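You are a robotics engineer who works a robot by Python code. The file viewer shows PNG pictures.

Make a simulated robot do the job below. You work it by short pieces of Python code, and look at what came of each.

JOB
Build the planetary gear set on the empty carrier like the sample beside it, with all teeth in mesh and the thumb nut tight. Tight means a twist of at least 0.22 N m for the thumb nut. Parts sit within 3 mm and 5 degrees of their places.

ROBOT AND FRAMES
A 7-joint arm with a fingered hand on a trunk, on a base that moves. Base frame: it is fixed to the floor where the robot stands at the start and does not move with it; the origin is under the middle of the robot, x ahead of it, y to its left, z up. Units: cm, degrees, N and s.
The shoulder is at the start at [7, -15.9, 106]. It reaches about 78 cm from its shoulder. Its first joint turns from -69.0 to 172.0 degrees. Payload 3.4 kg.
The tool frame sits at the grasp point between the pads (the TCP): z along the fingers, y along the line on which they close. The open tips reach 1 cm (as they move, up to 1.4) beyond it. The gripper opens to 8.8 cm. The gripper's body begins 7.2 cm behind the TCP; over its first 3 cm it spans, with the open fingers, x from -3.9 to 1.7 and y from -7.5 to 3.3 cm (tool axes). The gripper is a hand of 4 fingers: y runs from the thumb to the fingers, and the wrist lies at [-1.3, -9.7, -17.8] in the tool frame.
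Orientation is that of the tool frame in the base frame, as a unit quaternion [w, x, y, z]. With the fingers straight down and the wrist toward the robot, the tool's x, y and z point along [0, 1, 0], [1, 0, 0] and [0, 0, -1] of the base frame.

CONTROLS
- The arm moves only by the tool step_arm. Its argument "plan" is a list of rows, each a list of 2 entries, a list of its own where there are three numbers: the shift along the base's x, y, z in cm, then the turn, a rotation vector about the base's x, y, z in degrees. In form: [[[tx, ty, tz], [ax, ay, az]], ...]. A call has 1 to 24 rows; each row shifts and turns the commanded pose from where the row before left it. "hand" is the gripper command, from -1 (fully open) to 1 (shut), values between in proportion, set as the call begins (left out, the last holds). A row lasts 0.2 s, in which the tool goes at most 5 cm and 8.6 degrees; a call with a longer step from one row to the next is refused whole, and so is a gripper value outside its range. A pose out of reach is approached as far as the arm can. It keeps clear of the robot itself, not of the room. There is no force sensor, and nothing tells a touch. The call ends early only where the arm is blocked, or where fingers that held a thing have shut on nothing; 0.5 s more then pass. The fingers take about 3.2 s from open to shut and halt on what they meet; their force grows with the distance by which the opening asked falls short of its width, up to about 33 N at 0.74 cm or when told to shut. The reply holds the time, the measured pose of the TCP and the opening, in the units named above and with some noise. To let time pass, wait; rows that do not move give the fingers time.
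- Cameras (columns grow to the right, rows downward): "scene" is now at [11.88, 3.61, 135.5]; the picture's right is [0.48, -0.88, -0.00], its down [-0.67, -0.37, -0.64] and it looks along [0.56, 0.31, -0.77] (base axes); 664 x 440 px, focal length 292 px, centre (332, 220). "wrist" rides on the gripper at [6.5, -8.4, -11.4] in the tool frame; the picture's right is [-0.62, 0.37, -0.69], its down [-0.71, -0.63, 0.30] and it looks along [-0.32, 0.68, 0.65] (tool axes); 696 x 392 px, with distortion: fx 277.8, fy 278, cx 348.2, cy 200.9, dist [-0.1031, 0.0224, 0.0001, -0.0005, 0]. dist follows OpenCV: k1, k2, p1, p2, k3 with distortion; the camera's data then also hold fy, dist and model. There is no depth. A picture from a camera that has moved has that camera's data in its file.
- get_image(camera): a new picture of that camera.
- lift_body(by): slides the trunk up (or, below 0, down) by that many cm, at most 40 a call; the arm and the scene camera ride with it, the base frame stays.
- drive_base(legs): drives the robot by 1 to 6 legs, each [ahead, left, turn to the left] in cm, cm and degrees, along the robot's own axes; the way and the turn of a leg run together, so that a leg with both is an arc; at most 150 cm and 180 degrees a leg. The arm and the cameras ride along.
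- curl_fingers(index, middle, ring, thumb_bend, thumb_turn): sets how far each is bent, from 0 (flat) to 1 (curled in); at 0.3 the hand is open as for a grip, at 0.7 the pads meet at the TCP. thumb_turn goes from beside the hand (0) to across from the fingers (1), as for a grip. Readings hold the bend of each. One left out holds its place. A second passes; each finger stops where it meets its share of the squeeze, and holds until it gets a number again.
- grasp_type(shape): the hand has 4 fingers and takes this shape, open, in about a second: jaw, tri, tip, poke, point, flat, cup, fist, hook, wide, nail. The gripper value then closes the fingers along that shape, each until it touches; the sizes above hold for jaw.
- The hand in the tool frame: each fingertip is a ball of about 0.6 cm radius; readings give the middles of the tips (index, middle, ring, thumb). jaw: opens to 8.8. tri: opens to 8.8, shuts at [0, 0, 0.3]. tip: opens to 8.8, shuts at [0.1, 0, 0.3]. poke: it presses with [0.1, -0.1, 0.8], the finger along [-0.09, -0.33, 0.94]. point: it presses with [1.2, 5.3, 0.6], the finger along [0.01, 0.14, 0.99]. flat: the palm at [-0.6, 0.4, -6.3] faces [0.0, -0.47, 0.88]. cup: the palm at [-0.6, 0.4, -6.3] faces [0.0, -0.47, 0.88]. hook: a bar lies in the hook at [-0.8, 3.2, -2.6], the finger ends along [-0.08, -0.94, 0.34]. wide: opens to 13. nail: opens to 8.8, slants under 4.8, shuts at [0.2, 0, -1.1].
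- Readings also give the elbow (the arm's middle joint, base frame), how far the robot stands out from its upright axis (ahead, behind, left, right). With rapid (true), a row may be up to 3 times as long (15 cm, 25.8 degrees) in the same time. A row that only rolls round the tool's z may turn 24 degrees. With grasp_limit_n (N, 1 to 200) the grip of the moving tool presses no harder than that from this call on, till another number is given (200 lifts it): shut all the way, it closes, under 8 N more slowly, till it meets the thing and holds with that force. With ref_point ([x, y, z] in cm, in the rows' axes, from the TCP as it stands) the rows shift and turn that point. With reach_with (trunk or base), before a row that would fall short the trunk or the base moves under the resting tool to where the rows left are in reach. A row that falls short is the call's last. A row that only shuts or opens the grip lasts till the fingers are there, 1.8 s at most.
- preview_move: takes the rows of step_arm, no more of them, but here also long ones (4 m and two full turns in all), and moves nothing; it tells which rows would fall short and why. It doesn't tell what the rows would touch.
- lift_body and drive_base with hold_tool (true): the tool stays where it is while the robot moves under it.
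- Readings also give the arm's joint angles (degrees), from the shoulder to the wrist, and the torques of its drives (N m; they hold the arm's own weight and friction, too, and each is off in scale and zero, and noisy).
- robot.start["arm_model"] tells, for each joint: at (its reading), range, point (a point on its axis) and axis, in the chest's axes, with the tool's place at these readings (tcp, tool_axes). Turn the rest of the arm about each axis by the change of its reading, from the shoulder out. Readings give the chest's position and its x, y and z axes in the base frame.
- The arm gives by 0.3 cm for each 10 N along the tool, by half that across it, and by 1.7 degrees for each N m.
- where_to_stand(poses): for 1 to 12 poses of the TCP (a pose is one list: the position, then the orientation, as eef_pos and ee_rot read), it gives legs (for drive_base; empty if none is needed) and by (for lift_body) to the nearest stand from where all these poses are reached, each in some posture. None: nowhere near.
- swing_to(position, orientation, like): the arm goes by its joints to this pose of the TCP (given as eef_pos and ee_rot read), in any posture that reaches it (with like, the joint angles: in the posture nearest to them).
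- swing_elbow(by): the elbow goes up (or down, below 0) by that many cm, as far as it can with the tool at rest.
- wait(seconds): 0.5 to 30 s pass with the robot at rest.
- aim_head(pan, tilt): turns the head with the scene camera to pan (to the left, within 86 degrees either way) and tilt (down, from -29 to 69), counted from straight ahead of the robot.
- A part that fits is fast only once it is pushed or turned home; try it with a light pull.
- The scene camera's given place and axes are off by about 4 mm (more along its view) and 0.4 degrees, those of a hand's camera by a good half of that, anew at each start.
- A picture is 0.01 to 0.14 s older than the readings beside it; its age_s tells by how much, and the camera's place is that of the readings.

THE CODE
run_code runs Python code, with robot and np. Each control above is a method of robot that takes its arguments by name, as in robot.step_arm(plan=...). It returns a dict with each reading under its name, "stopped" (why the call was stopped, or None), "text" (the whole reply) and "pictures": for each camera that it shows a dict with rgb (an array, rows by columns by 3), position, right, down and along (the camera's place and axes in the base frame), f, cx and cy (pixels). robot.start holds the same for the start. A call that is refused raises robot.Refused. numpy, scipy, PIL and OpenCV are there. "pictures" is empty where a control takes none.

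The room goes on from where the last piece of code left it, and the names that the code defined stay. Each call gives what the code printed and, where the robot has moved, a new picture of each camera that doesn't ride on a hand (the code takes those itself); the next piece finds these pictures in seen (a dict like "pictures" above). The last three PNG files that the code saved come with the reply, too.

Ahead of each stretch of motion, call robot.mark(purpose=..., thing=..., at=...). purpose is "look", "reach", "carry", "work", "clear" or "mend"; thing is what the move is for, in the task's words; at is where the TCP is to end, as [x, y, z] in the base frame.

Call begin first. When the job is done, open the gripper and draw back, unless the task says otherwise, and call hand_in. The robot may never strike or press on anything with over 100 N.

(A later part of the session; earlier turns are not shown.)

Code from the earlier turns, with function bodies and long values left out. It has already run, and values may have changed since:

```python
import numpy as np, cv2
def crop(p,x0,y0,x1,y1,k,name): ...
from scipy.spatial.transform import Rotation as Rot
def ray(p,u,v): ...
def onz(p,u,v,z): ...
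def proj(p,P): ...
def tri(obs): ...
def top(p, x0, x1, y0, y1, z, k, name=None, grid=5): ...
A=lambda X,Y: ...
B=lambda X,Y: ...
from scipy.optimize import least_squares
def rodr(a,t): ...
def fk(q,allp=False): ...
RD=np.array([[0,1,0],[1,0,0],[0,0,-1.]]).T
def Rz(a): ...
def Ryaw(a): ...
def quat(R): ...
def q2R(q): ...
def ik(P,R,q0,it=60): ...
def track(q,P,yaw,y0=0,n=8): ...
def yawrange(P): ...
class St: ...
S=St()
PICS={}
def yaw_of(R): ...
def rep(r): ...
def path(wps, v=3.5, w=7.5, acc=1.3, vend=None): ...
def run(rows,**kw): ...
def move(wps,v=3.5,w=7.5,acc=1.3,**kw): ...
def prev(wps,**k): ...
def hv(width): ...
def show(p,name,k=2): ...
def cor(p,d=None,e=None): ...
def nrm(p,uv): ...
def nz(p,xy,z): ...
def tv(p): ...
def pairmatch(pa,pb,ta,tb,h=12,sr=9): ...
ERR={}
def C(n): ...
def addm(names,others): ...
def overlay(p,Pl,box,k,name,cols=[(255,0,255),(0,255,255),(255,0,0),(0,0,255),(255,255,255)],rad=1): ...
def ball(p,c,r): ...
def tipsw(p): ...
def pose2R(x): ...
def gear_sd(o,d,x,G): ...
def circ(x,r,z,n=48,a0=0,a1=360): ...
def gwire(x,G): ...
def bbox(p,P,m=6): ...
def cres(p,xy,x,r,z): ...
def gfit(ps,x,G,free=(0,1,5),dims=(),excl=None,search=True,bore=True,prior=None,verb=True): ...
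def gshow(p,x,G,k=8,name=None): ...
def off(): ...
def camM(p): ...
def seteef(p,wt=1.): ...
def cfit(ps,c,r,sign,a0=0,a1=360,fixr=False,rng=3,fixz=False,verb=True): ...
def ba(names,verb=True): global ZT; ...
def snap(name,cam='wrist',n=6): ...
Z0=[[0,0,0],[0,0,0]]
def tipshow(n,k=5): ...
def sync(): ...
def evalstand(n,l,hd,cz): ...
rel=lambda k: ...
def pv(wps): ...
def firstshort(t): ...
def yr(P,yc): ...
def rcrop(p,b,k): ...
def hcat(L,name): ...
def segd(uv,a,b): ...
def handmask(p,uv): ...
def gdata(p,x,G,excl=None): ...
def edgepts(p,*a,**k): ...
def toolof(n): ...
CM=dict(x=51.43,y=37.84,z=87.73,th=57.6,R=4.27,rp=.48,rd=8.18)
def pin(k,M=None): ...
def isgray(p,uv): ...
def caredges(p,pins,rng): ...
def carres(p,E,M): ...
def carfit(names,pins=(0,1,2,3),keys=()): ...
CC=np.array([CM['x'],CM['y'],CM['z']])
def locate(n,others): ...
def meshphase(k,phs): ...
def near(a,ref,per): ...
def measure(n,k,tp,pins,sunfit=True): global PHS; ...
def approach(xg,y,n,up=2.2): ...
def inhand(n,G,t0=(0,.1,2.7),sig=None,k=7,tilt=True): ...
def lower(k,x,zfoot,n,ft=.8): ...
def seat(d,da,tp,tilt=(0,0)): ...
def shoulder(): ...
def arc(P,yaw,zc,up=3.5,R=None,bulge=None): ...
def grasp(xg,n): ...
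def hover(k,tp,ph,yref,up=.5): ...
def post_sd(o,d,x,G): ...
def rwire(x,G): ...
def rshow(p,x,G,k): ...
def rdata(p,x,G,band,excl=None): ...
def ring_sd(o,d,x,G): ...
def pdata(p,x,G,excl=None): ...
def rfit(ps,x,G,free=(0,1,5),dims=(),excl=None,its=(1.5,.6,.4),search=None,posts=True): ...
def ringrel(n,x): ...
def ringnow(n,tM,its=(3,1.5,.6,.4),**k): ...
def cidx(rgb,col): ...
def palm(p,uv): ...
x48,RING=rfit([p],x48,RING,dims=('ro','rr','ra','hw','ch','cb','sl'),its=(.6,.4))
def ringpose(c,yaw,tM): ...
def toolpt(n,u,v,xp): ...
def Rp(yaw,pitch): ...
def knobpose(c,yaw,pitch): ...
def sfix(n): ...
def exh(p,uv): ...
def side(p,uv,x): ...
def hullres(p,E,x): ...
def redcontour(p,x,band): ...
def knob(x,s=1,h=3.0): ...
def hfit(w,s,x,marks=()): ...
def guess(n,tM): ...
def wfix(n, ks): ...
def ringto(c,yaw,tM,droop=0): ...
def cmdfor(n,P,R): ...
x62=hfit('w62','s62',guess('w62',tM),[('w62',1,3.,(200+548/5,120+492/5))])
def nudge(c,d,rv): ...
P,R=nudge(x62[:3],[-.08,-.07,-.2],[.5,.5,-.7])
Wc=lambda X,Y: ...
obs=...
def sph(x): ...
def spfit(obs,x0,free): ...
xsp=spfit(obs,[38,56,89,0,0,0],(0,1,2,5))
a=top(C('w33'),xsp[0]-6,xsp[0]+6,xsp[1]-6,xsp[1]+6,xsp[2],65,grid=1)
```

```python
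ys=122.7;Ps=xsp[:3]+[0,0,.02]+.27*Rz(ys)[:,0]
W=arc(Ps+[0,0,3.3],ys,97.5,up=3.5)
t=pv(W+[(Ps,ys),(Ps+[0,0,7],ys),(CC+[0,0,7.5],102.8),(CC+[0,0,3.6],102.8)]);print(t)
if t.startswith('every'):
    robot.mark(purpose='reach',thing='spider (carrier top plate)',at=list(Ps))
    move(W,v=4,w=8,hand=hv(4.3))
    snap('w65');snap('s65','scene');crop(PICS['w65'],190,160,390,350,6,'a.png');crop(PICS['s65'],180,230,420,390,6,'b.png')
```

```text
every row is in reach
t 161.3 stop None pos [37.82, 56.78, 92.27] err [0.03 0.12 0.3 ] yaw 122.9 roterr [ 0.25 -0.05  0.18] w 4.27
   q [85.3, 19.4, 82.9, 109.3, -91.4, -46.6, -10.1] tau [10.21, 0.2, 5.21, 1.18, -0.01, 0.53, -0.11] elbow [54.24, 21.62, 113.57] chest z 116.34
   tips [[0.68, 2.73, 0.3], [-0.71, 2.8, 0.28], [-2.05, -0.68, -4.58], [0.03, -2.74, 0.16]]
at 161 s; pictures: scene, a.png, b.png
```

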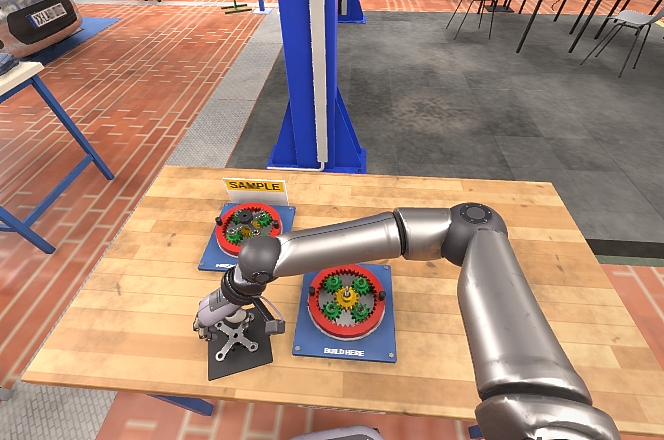

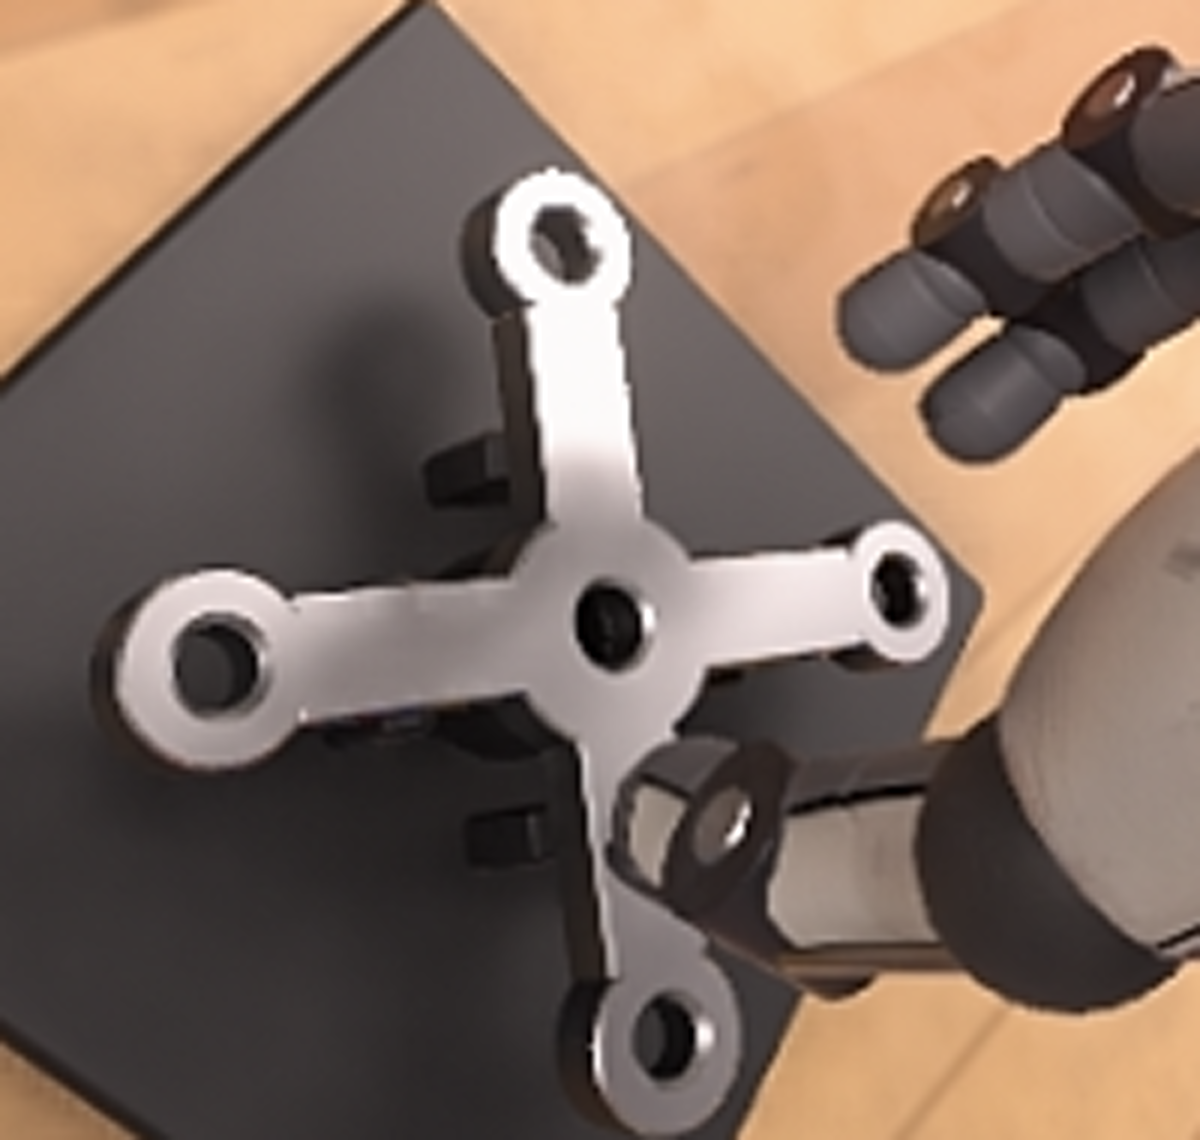

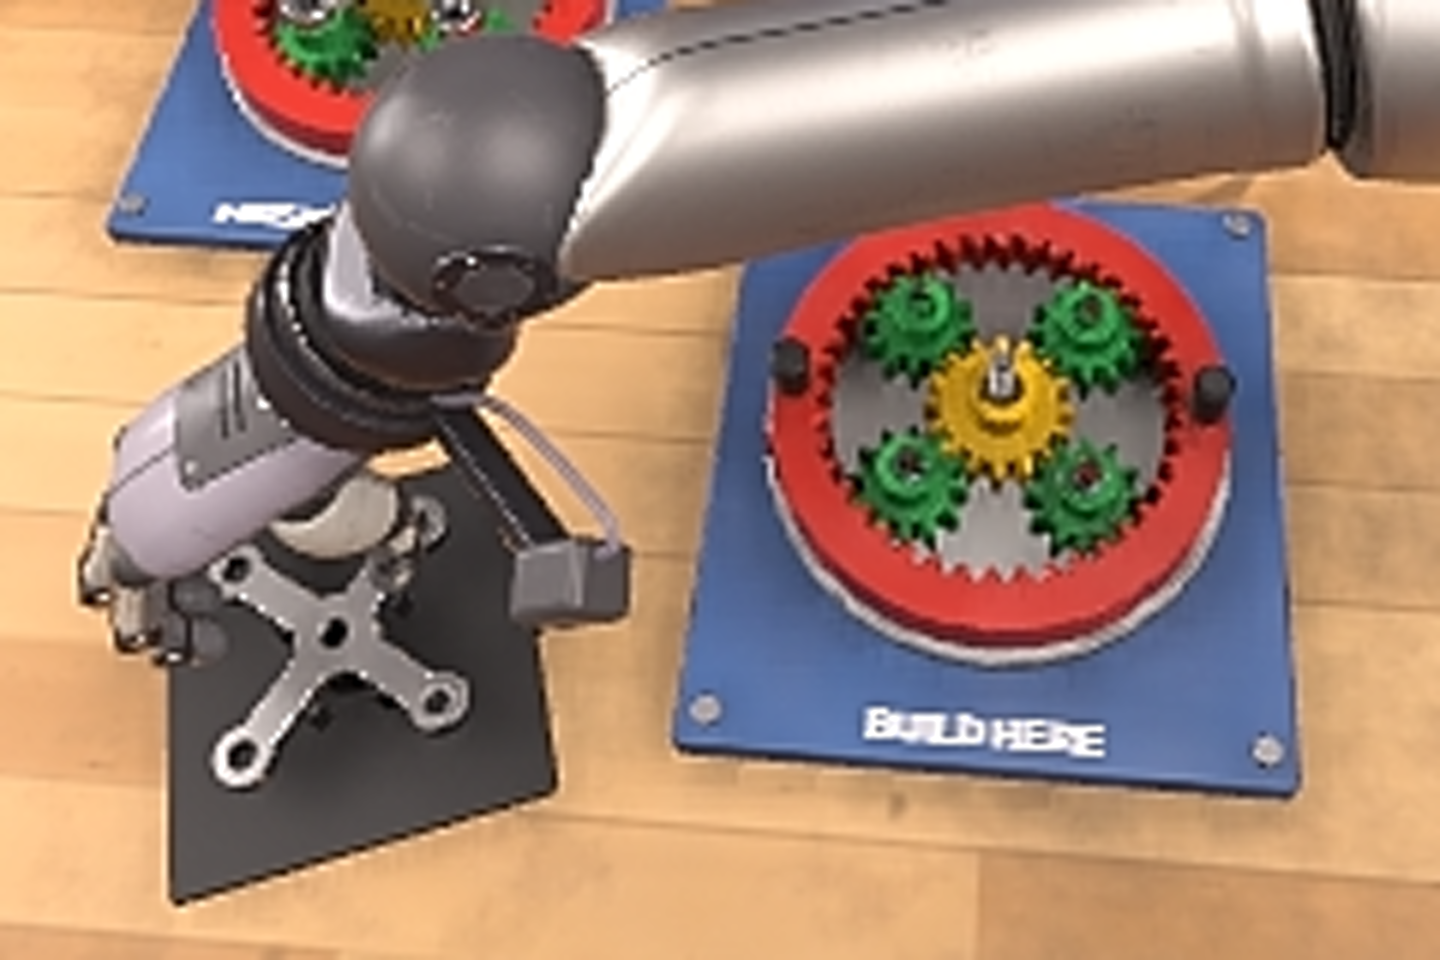

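```python
SP=dict(R=4.22,re=.88,hw=.54,rh=1.28)
def spout(e=0,M=None):
    M=M or SP;L=[]
    for k in range(4):
        t=np.radians(np.linspace(-130,130,18));a=np.linspace(1.5,3.2,7);h=np.radians(np.linspace(33,57,3))
        P=np.vstack([np.c_[M['R']+(M['re']+e)*np.cos(t),(M['re']+e)*np.sin(t)],np.c_[a,0*a+M['hw']+e],np.c_[a,0*a-M['hw']-e],(M['rh']+e)*np.c_[np.cos(h),np.sin(h)]])
        L.append(np.c_[P,np.zeros(len(P))]@Rz(90*k).T)
    return np.vstack(L)
def spsd(P,M):
    a=np.max(abs(P),1);b=np.min(abs(P),1)
    return np.minimum(np.minimum(np.hypot(a-M['R'],b)-M['re'],np.hypot(a,b)-M['rh']),np.maximum(b-M['hw'],a-M['R']))
def spw(x,e=0,z=0): return x[:3]+(spout(e)+[0,0,z])@pose2R(x).T
def spedge(ns,x,free,dims=(),rngs=(4,2.5,1.5),sign=-1,prior=None):
    x=np.array(x,float);free=list(free);M=dict(SP);ps=[C(n) for n in ns]
    for rng in rngs:
        E=[]
        for p in ps:
            e=edgepts(p,spw(x),spw(x,.1),sign,rng=rng,thr=12);E.append(nrm(p,e[~handmask(p,e)]))
        def res(v):
            xx=x.copy();xx[free]=v[:len(free)];M.update(zip(dims,v[len(free):]));R=pose2R(xx);out=[]
            for p,e in zip(ps,E):
                o=R.T@(p['position']-xx[:3]);d=(p['along']+e[:,:1]*p['right']+e[:,1:]*p['down'])@R
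                r=spsd(o[:2]-d[:,:2]*(o[2]/d[:,2])[:,None],M)/np.linalg.norm(o)*p['f']/.4;out.append(r/(1+r*r)**.4)
            if prior is not None:out.append((xx-prior[0])/prior[1])
            return np.concatenate(out)
        o=least_squares(res,np.r_[x[free],[M[k] for k in dims]]);x[free]=o.x[:len(free)];res(o.x)
    print('spider',x,{k:round(float(M[k]),3) for k in dims},[len(e) for e in E],'med %.2f'%np.median(abs(o.fun)));return x,M
def spshow(n,x,k=6,extra=[]):
    p=C(n);H=sph(x);return overlay(p,[spw(x),np.vstack([circ(np.r_[h,x[3:]],.42,0,16) for h in H]),spw(x,0,-.8)]+extra,bbox(p,spw(x),15),k,None)
Wd=lambda X,Y:(190+X/6,160+Y/6)
x=spfit({'w65':[Wd(612,624),Wd(564,243),Wd(898,592),Wd(668,1038),Wd(220,665)]},xsp,(0,1,2,5))
x65,M=spedge(['w65'],x,(0,1,2,5),('re','hw','rh'));SP.update(M)
spedge(['w65'],x65,range(6));spedge(['w33'],x65,(0,1,2,5));spedge(['w33','w65'],x65,(0,1,2,5),('R',))
hcat([spshow('w65',x65)],'a.png')
```

```text
spider [ 37.79  56.46  88.69   0.     0.   -12.29] res [ 0.01 -0.11  0.02  0.29 -0.07 -0.1   0.2   0.11 -0.15 -0.16]
spider [ 37.8   56.44  88.71   0.     0.   -12.25] {'re': 0.894, 'hw': 0.585, 'rh': 1.294} [133] med 0.49
spider [ 37.8   56.46  88.67   0.25   0.29 -12.14] {} [133] med 0.50
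spider [ 37.98  56.45  88.57   0.     0.   -12.15] {} [140] med 0.39
spider [ 37.79  56.06  89.22   0.     0.   -12.19] {'R': 4.092} [112, 97] med 0.59
at 161 s; pictures: a.png
```

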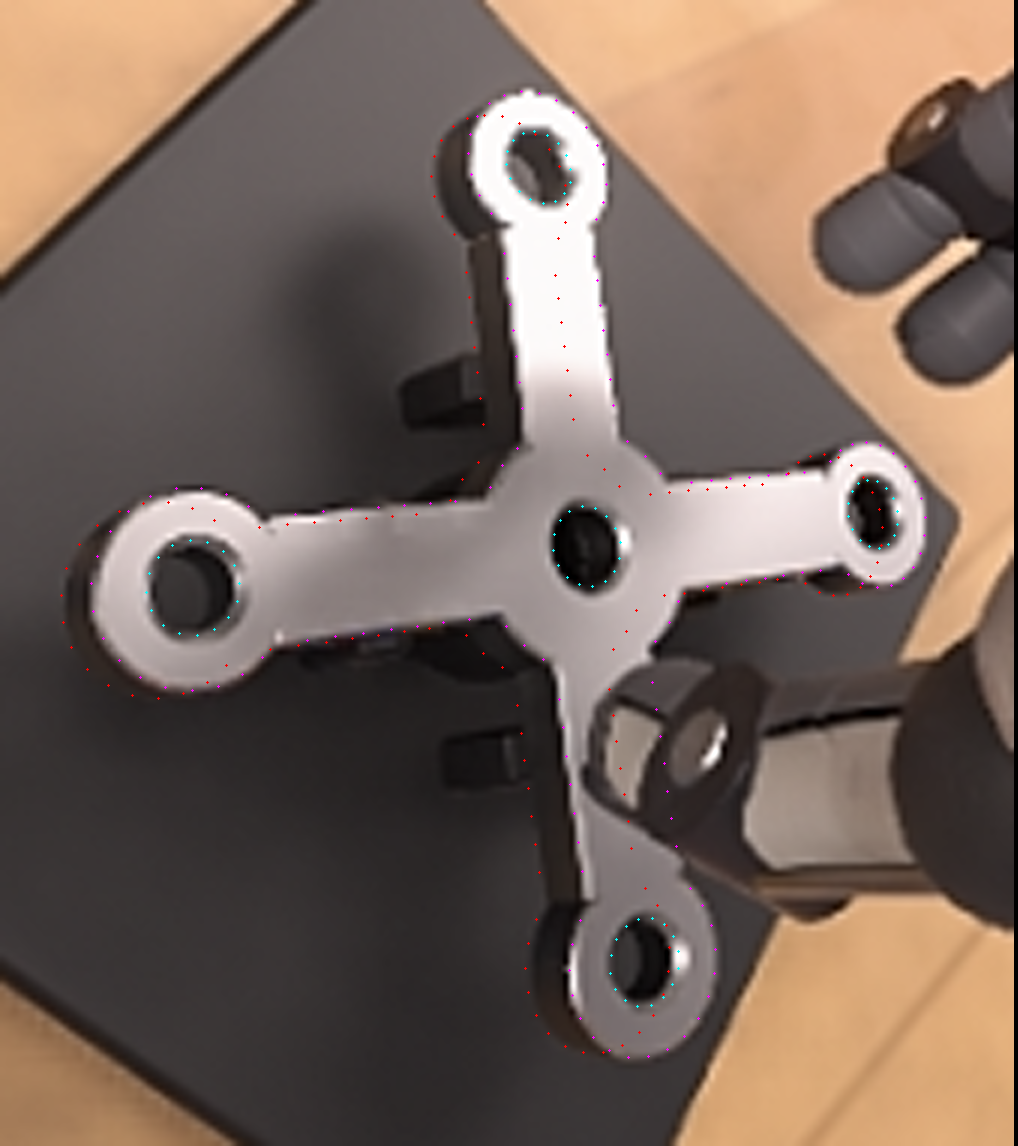

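```python
ys=x65[5]+135;Ps=x65[:3]+[0,0,-.08]+.24*Rz(ys)[:,0]
move([(Ps-off(),ys)],v=1.4,acc=.7)
snap('w66');x66,_=spedge(['w66'],x65,(0,1,2,5))
def rel(n,x):
    P,R=toolof(n);Rr=pose2R(x);T=P+np.array(PICS[n]['r']['fingertips'])@R.T
    print('in tool',R.T@(x[:3]-P),'rot',Rot.from_matrix(RD@R.T@Rr@Rz(135)).as_rotvec(degrees=True),'tips',((T-x[:3])@Rr)[[0,1,3]].ravel());return R.T@(x[:3]-P),R.T@Rr
tS=rel('w66',x66)
hcat([spshow('w66',x66,5)],'a.png')
```

```text
t 162.8 stop None pos [37.55, 56.41, 88.45] err [-0.08 -0.11  0.12] yaw 122.9 roterr [ 0.25 -0.05  0.13] w 4.27
   q [82.0, 19.0, 79.7, 108.0, -95.3, -43.6, -10.4] tau [10.1, -0.03, 5.24, 1.45, 0.02, 0.52, -0.1] elbow [53.72, 22.05, 111.82] chest z 116.05
   tips [[0.68, 2.73, 0.3], [-0.71, 2.8, 0.28], [-2.05, -0.68, -4.58], [0.03, -2.74, 0.16]]
spider [ 37.71  56.29  88.6    0.     0.   -12.36] {} [89] med 0.56
in tool [-0.07 -0.19 -0.15] rot [ 0.17  0.19 -0.24] tips [-2.6   1.52 -0.45 -1.67  2.56 -0.42  1.74 -1.87 -0.32]
at 163 s; pictures: scene, a.png
```

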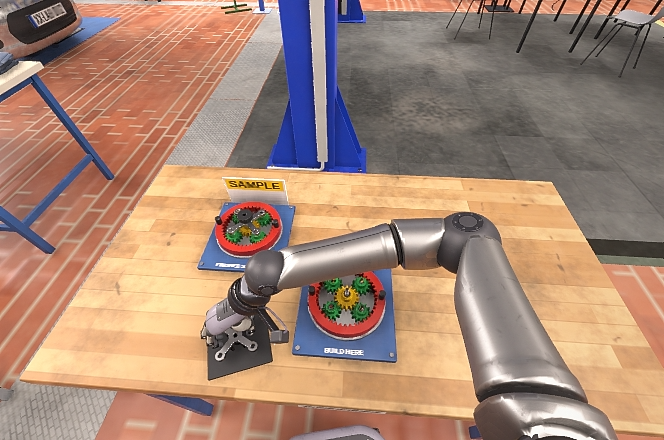

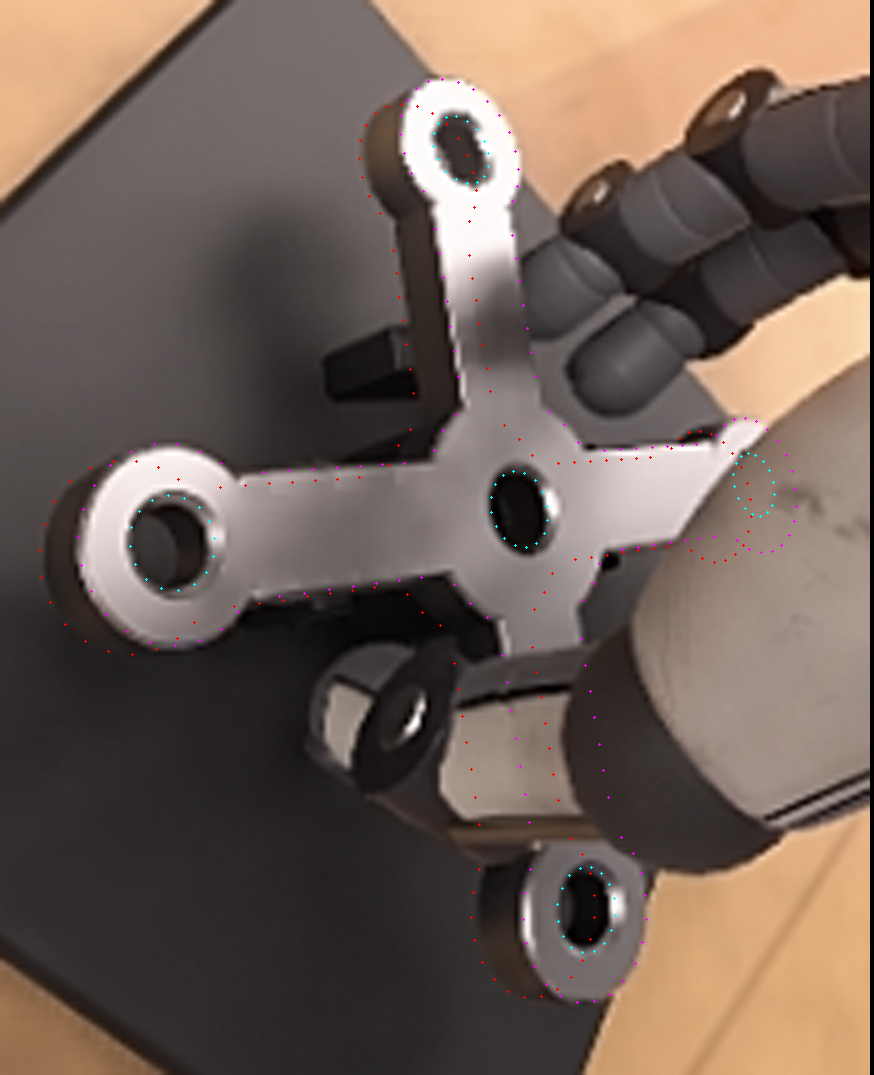

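```python
run([[list(S.R@[-.05,0,-.1]),[0,0,0]]])
run([Z0],hand=hv(2.3),grasp_limit_n=10)
snap('w67');x67,_=spedge(['w67'],x66,range(6),rngs=(6,3,1.5));tS=rel('w67',x67)
hcat([spshow('w67',x67,5)],'a.png')
```

```text
t 163.4 stop None pos [37.58, 56.49, 88.52] err [-0.1  -0.05  0.09] yaw 122.9 roterr [ 0.25 -0.05  0.13] w 4.27
   q [82.2, 18.9, 79.8, 107.9, -95.0, -43.6, -10.5] tau [11.1, -0.21, 5.64, 1.39, 0.17, 0.36, -0.1] elbow [53.72, 22.05, 111.82] chest z 116.05
   tips [[0.68, 2.73, 0.3], [-0.71, 2.8, 0.28], [-2.05, -0.68, -4.58], [0.03, -2.74, 0.16]]
t 164.8 stop None pos [37.54, 56.54, 88.56] err [-0.14 -0.    0.13] yaw 122.9 roterr [ 0.25 -0.05  0.13] w 2.71
   q [82.2, 18.9, 79.9, 107.9, -95.0, -43.6, -10.5] tau [10.63, 0.39, 4.69, 0.78, 0.05, 0.06, -0.16] elbow [53.72, 22.05, 111.82] chest z 116.05
   tips [[0.72, 1.85, 0.35], [-0.74, 1.96, 0.29], [-2.07, -0.59, -5.06], [-0.04, -1.92, 0.19]]
spider [ 37.58  56.47  88.56   0.87  -0.07 -12.77] {} [77] med 0.44
in tool [ 0.   -0.08 -0.  ] rot [-0.35 -0.51 -0.65] tips [-1.88  0.84 -0.37 -0.94  1.96 -0.32  1.34 -1.25 -0.18]
at 165 s; pictures: scene, a.png
```

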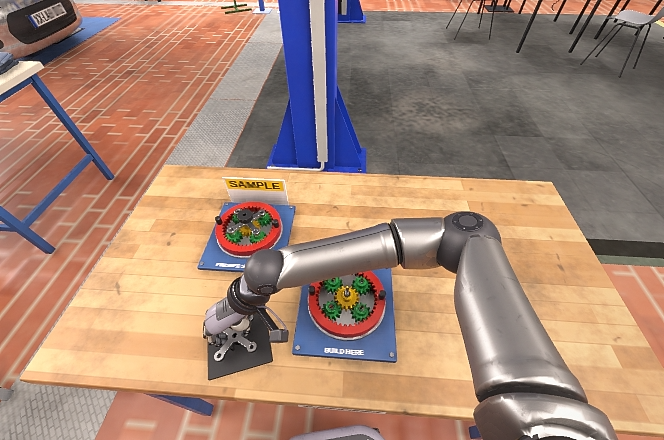

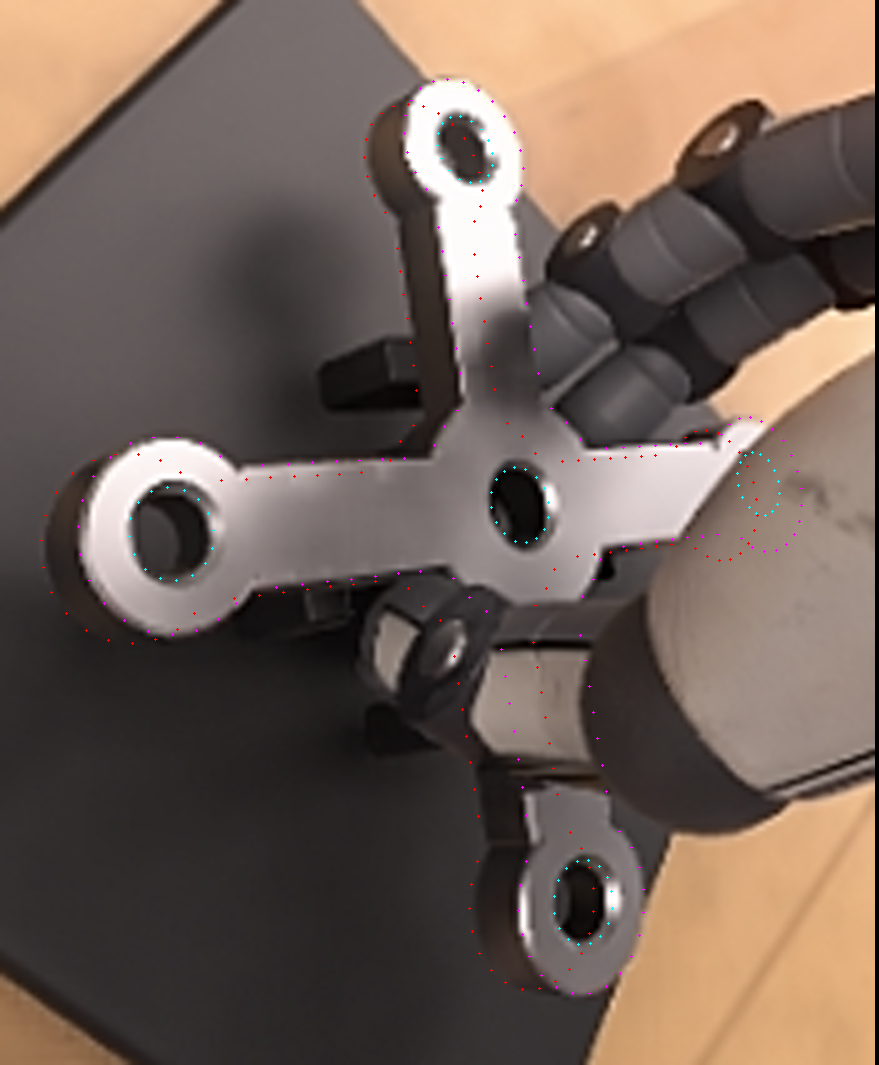

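```python
robot.mark(purpose='carry',thing='spider (carrier top plate)',at=list(CC+[0,0,3.6]))
move([(S.P+[0,0,1.6],None)],v=.8,acc=.4)
snap('w68');x68,_=spedge(['w68'],guess('w68',tS),range(6),rngs=(6,3,1.5));tS=rel('w68',x68)
hcat([spshow('w68',x68,5)],'a.png')
```

```text
t 166.3 stop None pos [37.67, 56.55, 90.08] err [-0.01  0.01  0.05] yaw 122.9 roterr [ 0.25 -0.05  0.13] w 2.75
   q [84.1, 19.2, 80.8, 108.9, -93.2, -44.7, -10.0] tau [10.97, -0.01, 5.64, 0.64, 0.11, 0.46, -0.17] elbow [53.47, 21.73, 112.6] chest z 116.05
   tips [[0.72, 1.85, 0.35], [-0.64, 1.9, 0.34], [-1.97, -0.26, -5.63], [-0.04, -1.92, 0.19]]
spider [ 37.73  56.52  90.02  -0.71   0.76 -12.99] {} [76] med 0.60
in tool [-0.04 -0.06  0.06] rot [ 1.2   0.38 -0.87] tips [-1.89  0.79 -0.29 -0.98  1.8  -0.25  1.34 -1.29 -0.14]
at 166 s; pictures: scene, a.png
```

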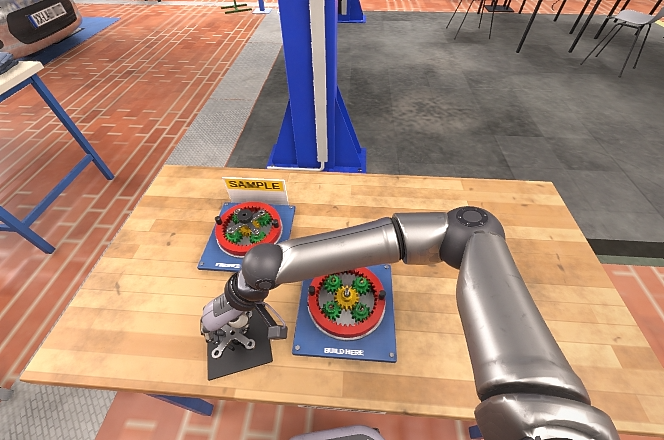

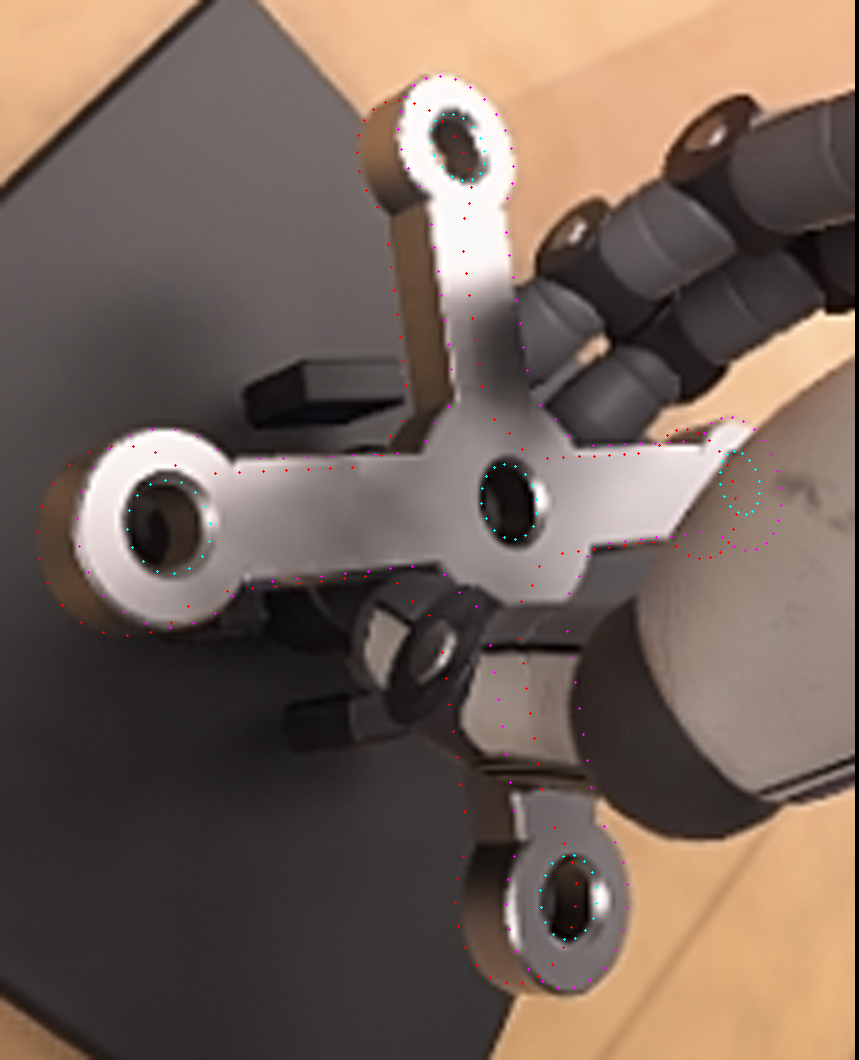

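```python
YS=CM['th']-90
P,R=ringto(CC+[0,0,6.6],YS,tS);R=Ryaw(yaw_of(R));P=CC+[0,0,6.6]-R@tS[0]-[-.03,.02,.1]
move(arc(P,yaw_of(R),96,up=2.5),v=3.2,acc=1)
snap('w69');snap('s69','scene');sfix('s69')
x69,_=spedge(['w69'],guess('w69',tS),range(6),rngs=(4,2.5,1.5),sign=0);rel('w69',x69)
crop(PICS['w69'],150,150,400,392,5,'a.png');crop(PICS['s69'],290,240,410,350,9,'b.png')
hcat([spshow('w69',x69,5)],'c.png')
```

```text
t 169.2 stop None pos [51.41, 37.91, 94.53] err [0.02 0.02 0.11] yaw 104.0 roterr [-0.07 -0.35  0.32] w 2.62
   q [86.8, 65.8, 85.8, 125.7, -81.0, -50.5, -24.6] tau [8.23, 0.82, 4.82, 0.68, 0.11, 0.34, -0.09] elbow [49.32, 0.04, 115.19] chest z 116.09
   tips [[0.72, 1.85, 0.35], [-0.64, 1.9, 0.34], [-1.97, -0.26, -5.63], [-0.04, -1.92, 0.19]]
sfix [-0.01  0.01 -0.01 -0.03  0.01 -0.01] 1054
spider [ 51.4   37.8   94.5    0.33  -1.65 -32.98] {} [75] med 0.63
in tool [ 0.03 -0.1   0.03] rot [-1.35 -0.1  -1.99] tips [-1.9   0.82 -0.31 -1.01  1.85 -0.33  1.38 -1.19 -0.16]
at 169 s; pictures: scene, a.png, b.png, c.png
```

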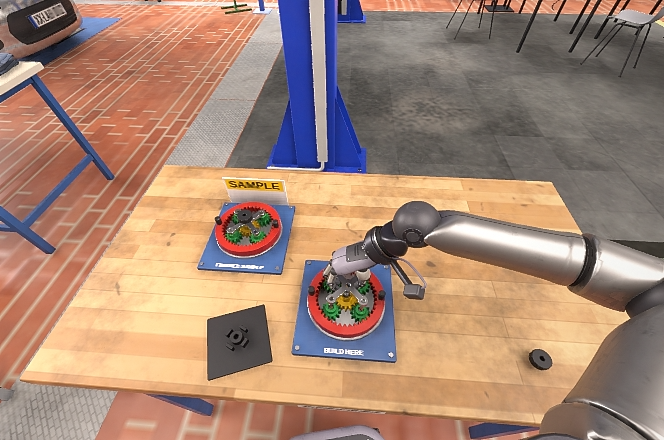

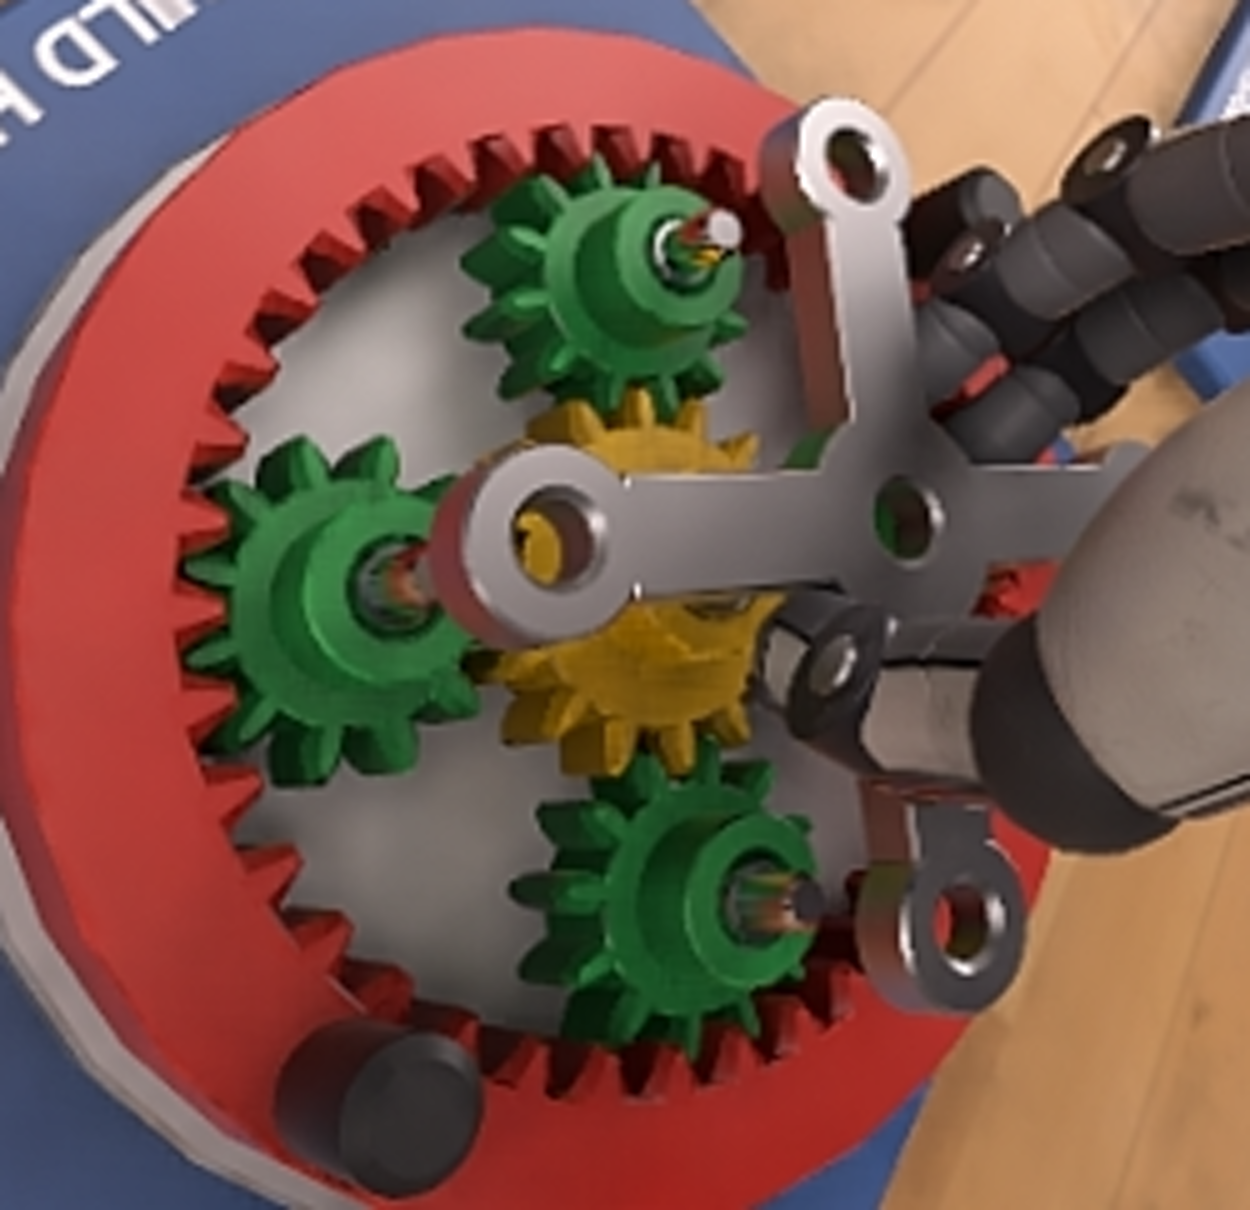

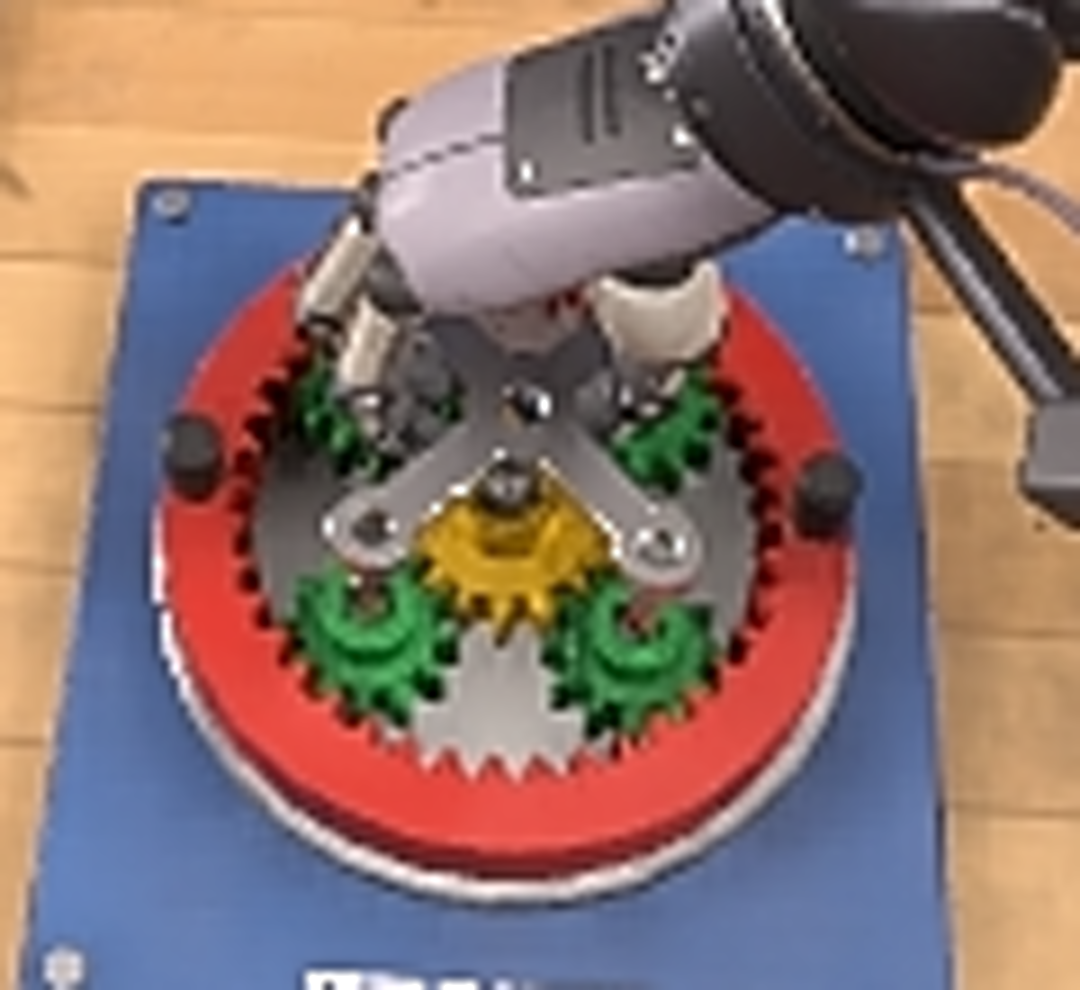

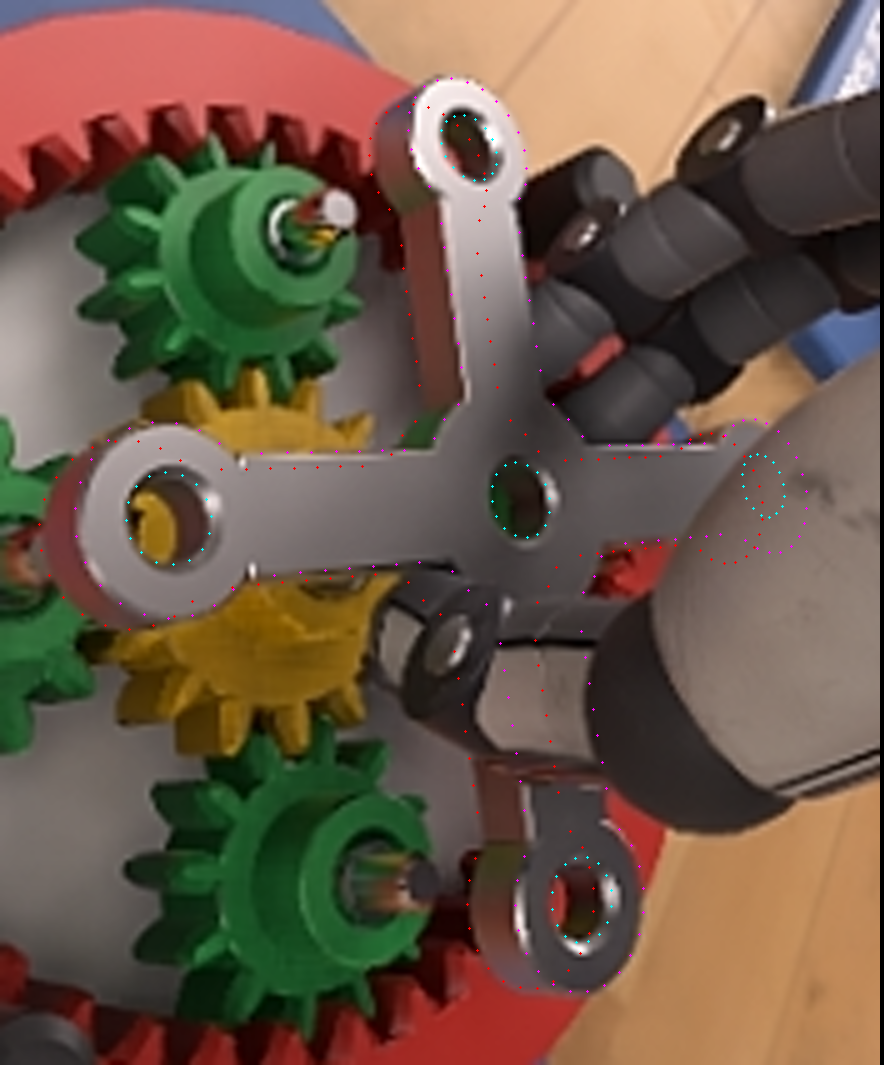

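```python
print(ERR.get('w69'),ERR.get('s69'))
e=wfix('w69',(0,1,2,3))
ERR['w69']=np.r_[e,0,0,0]
xa,_=spedge(['w69'],x69,range(6))
xb,_=spedge(['w69','s69'],x69,range(6))
rel('w69',xb)
ex=[np.vstack([circ(np.r_[pin(k)[:2],91.6],.4,0,16) for k in range(4)]+[circ(np.r_[CC[:2],92.8],.4,0,16)])]
hcat([spshow('w69',xb,5,ex),spshow('s69',xb,10,ex)],'a.png')
show(PICS['w69'],'b.png');show(PICS['s69'],'c.png')
```

```text
None [-0.01  0.01 -0.01 -0.03  0.01 -0.01]
wfix [ 0.01 -0.05 -0.04]
spider [ 51.46  37.97  94.2    1.26  -0.51 -32.21] {} [67] med 0.55
spider [ 51.4   37.67  94.52  -0.67   0.07 -32.45] {} [64, 89] med 0.59
in tool [ 0.06 -0.18 -0.03] rot [ 0.55  0.48 -1.46] tips [-1.92  0.93 -0.37 -1.02  1.95 -0.35  1.33 -1.12 -0.23]
at 169 s; pictures: a.png, b.png, c.png
```

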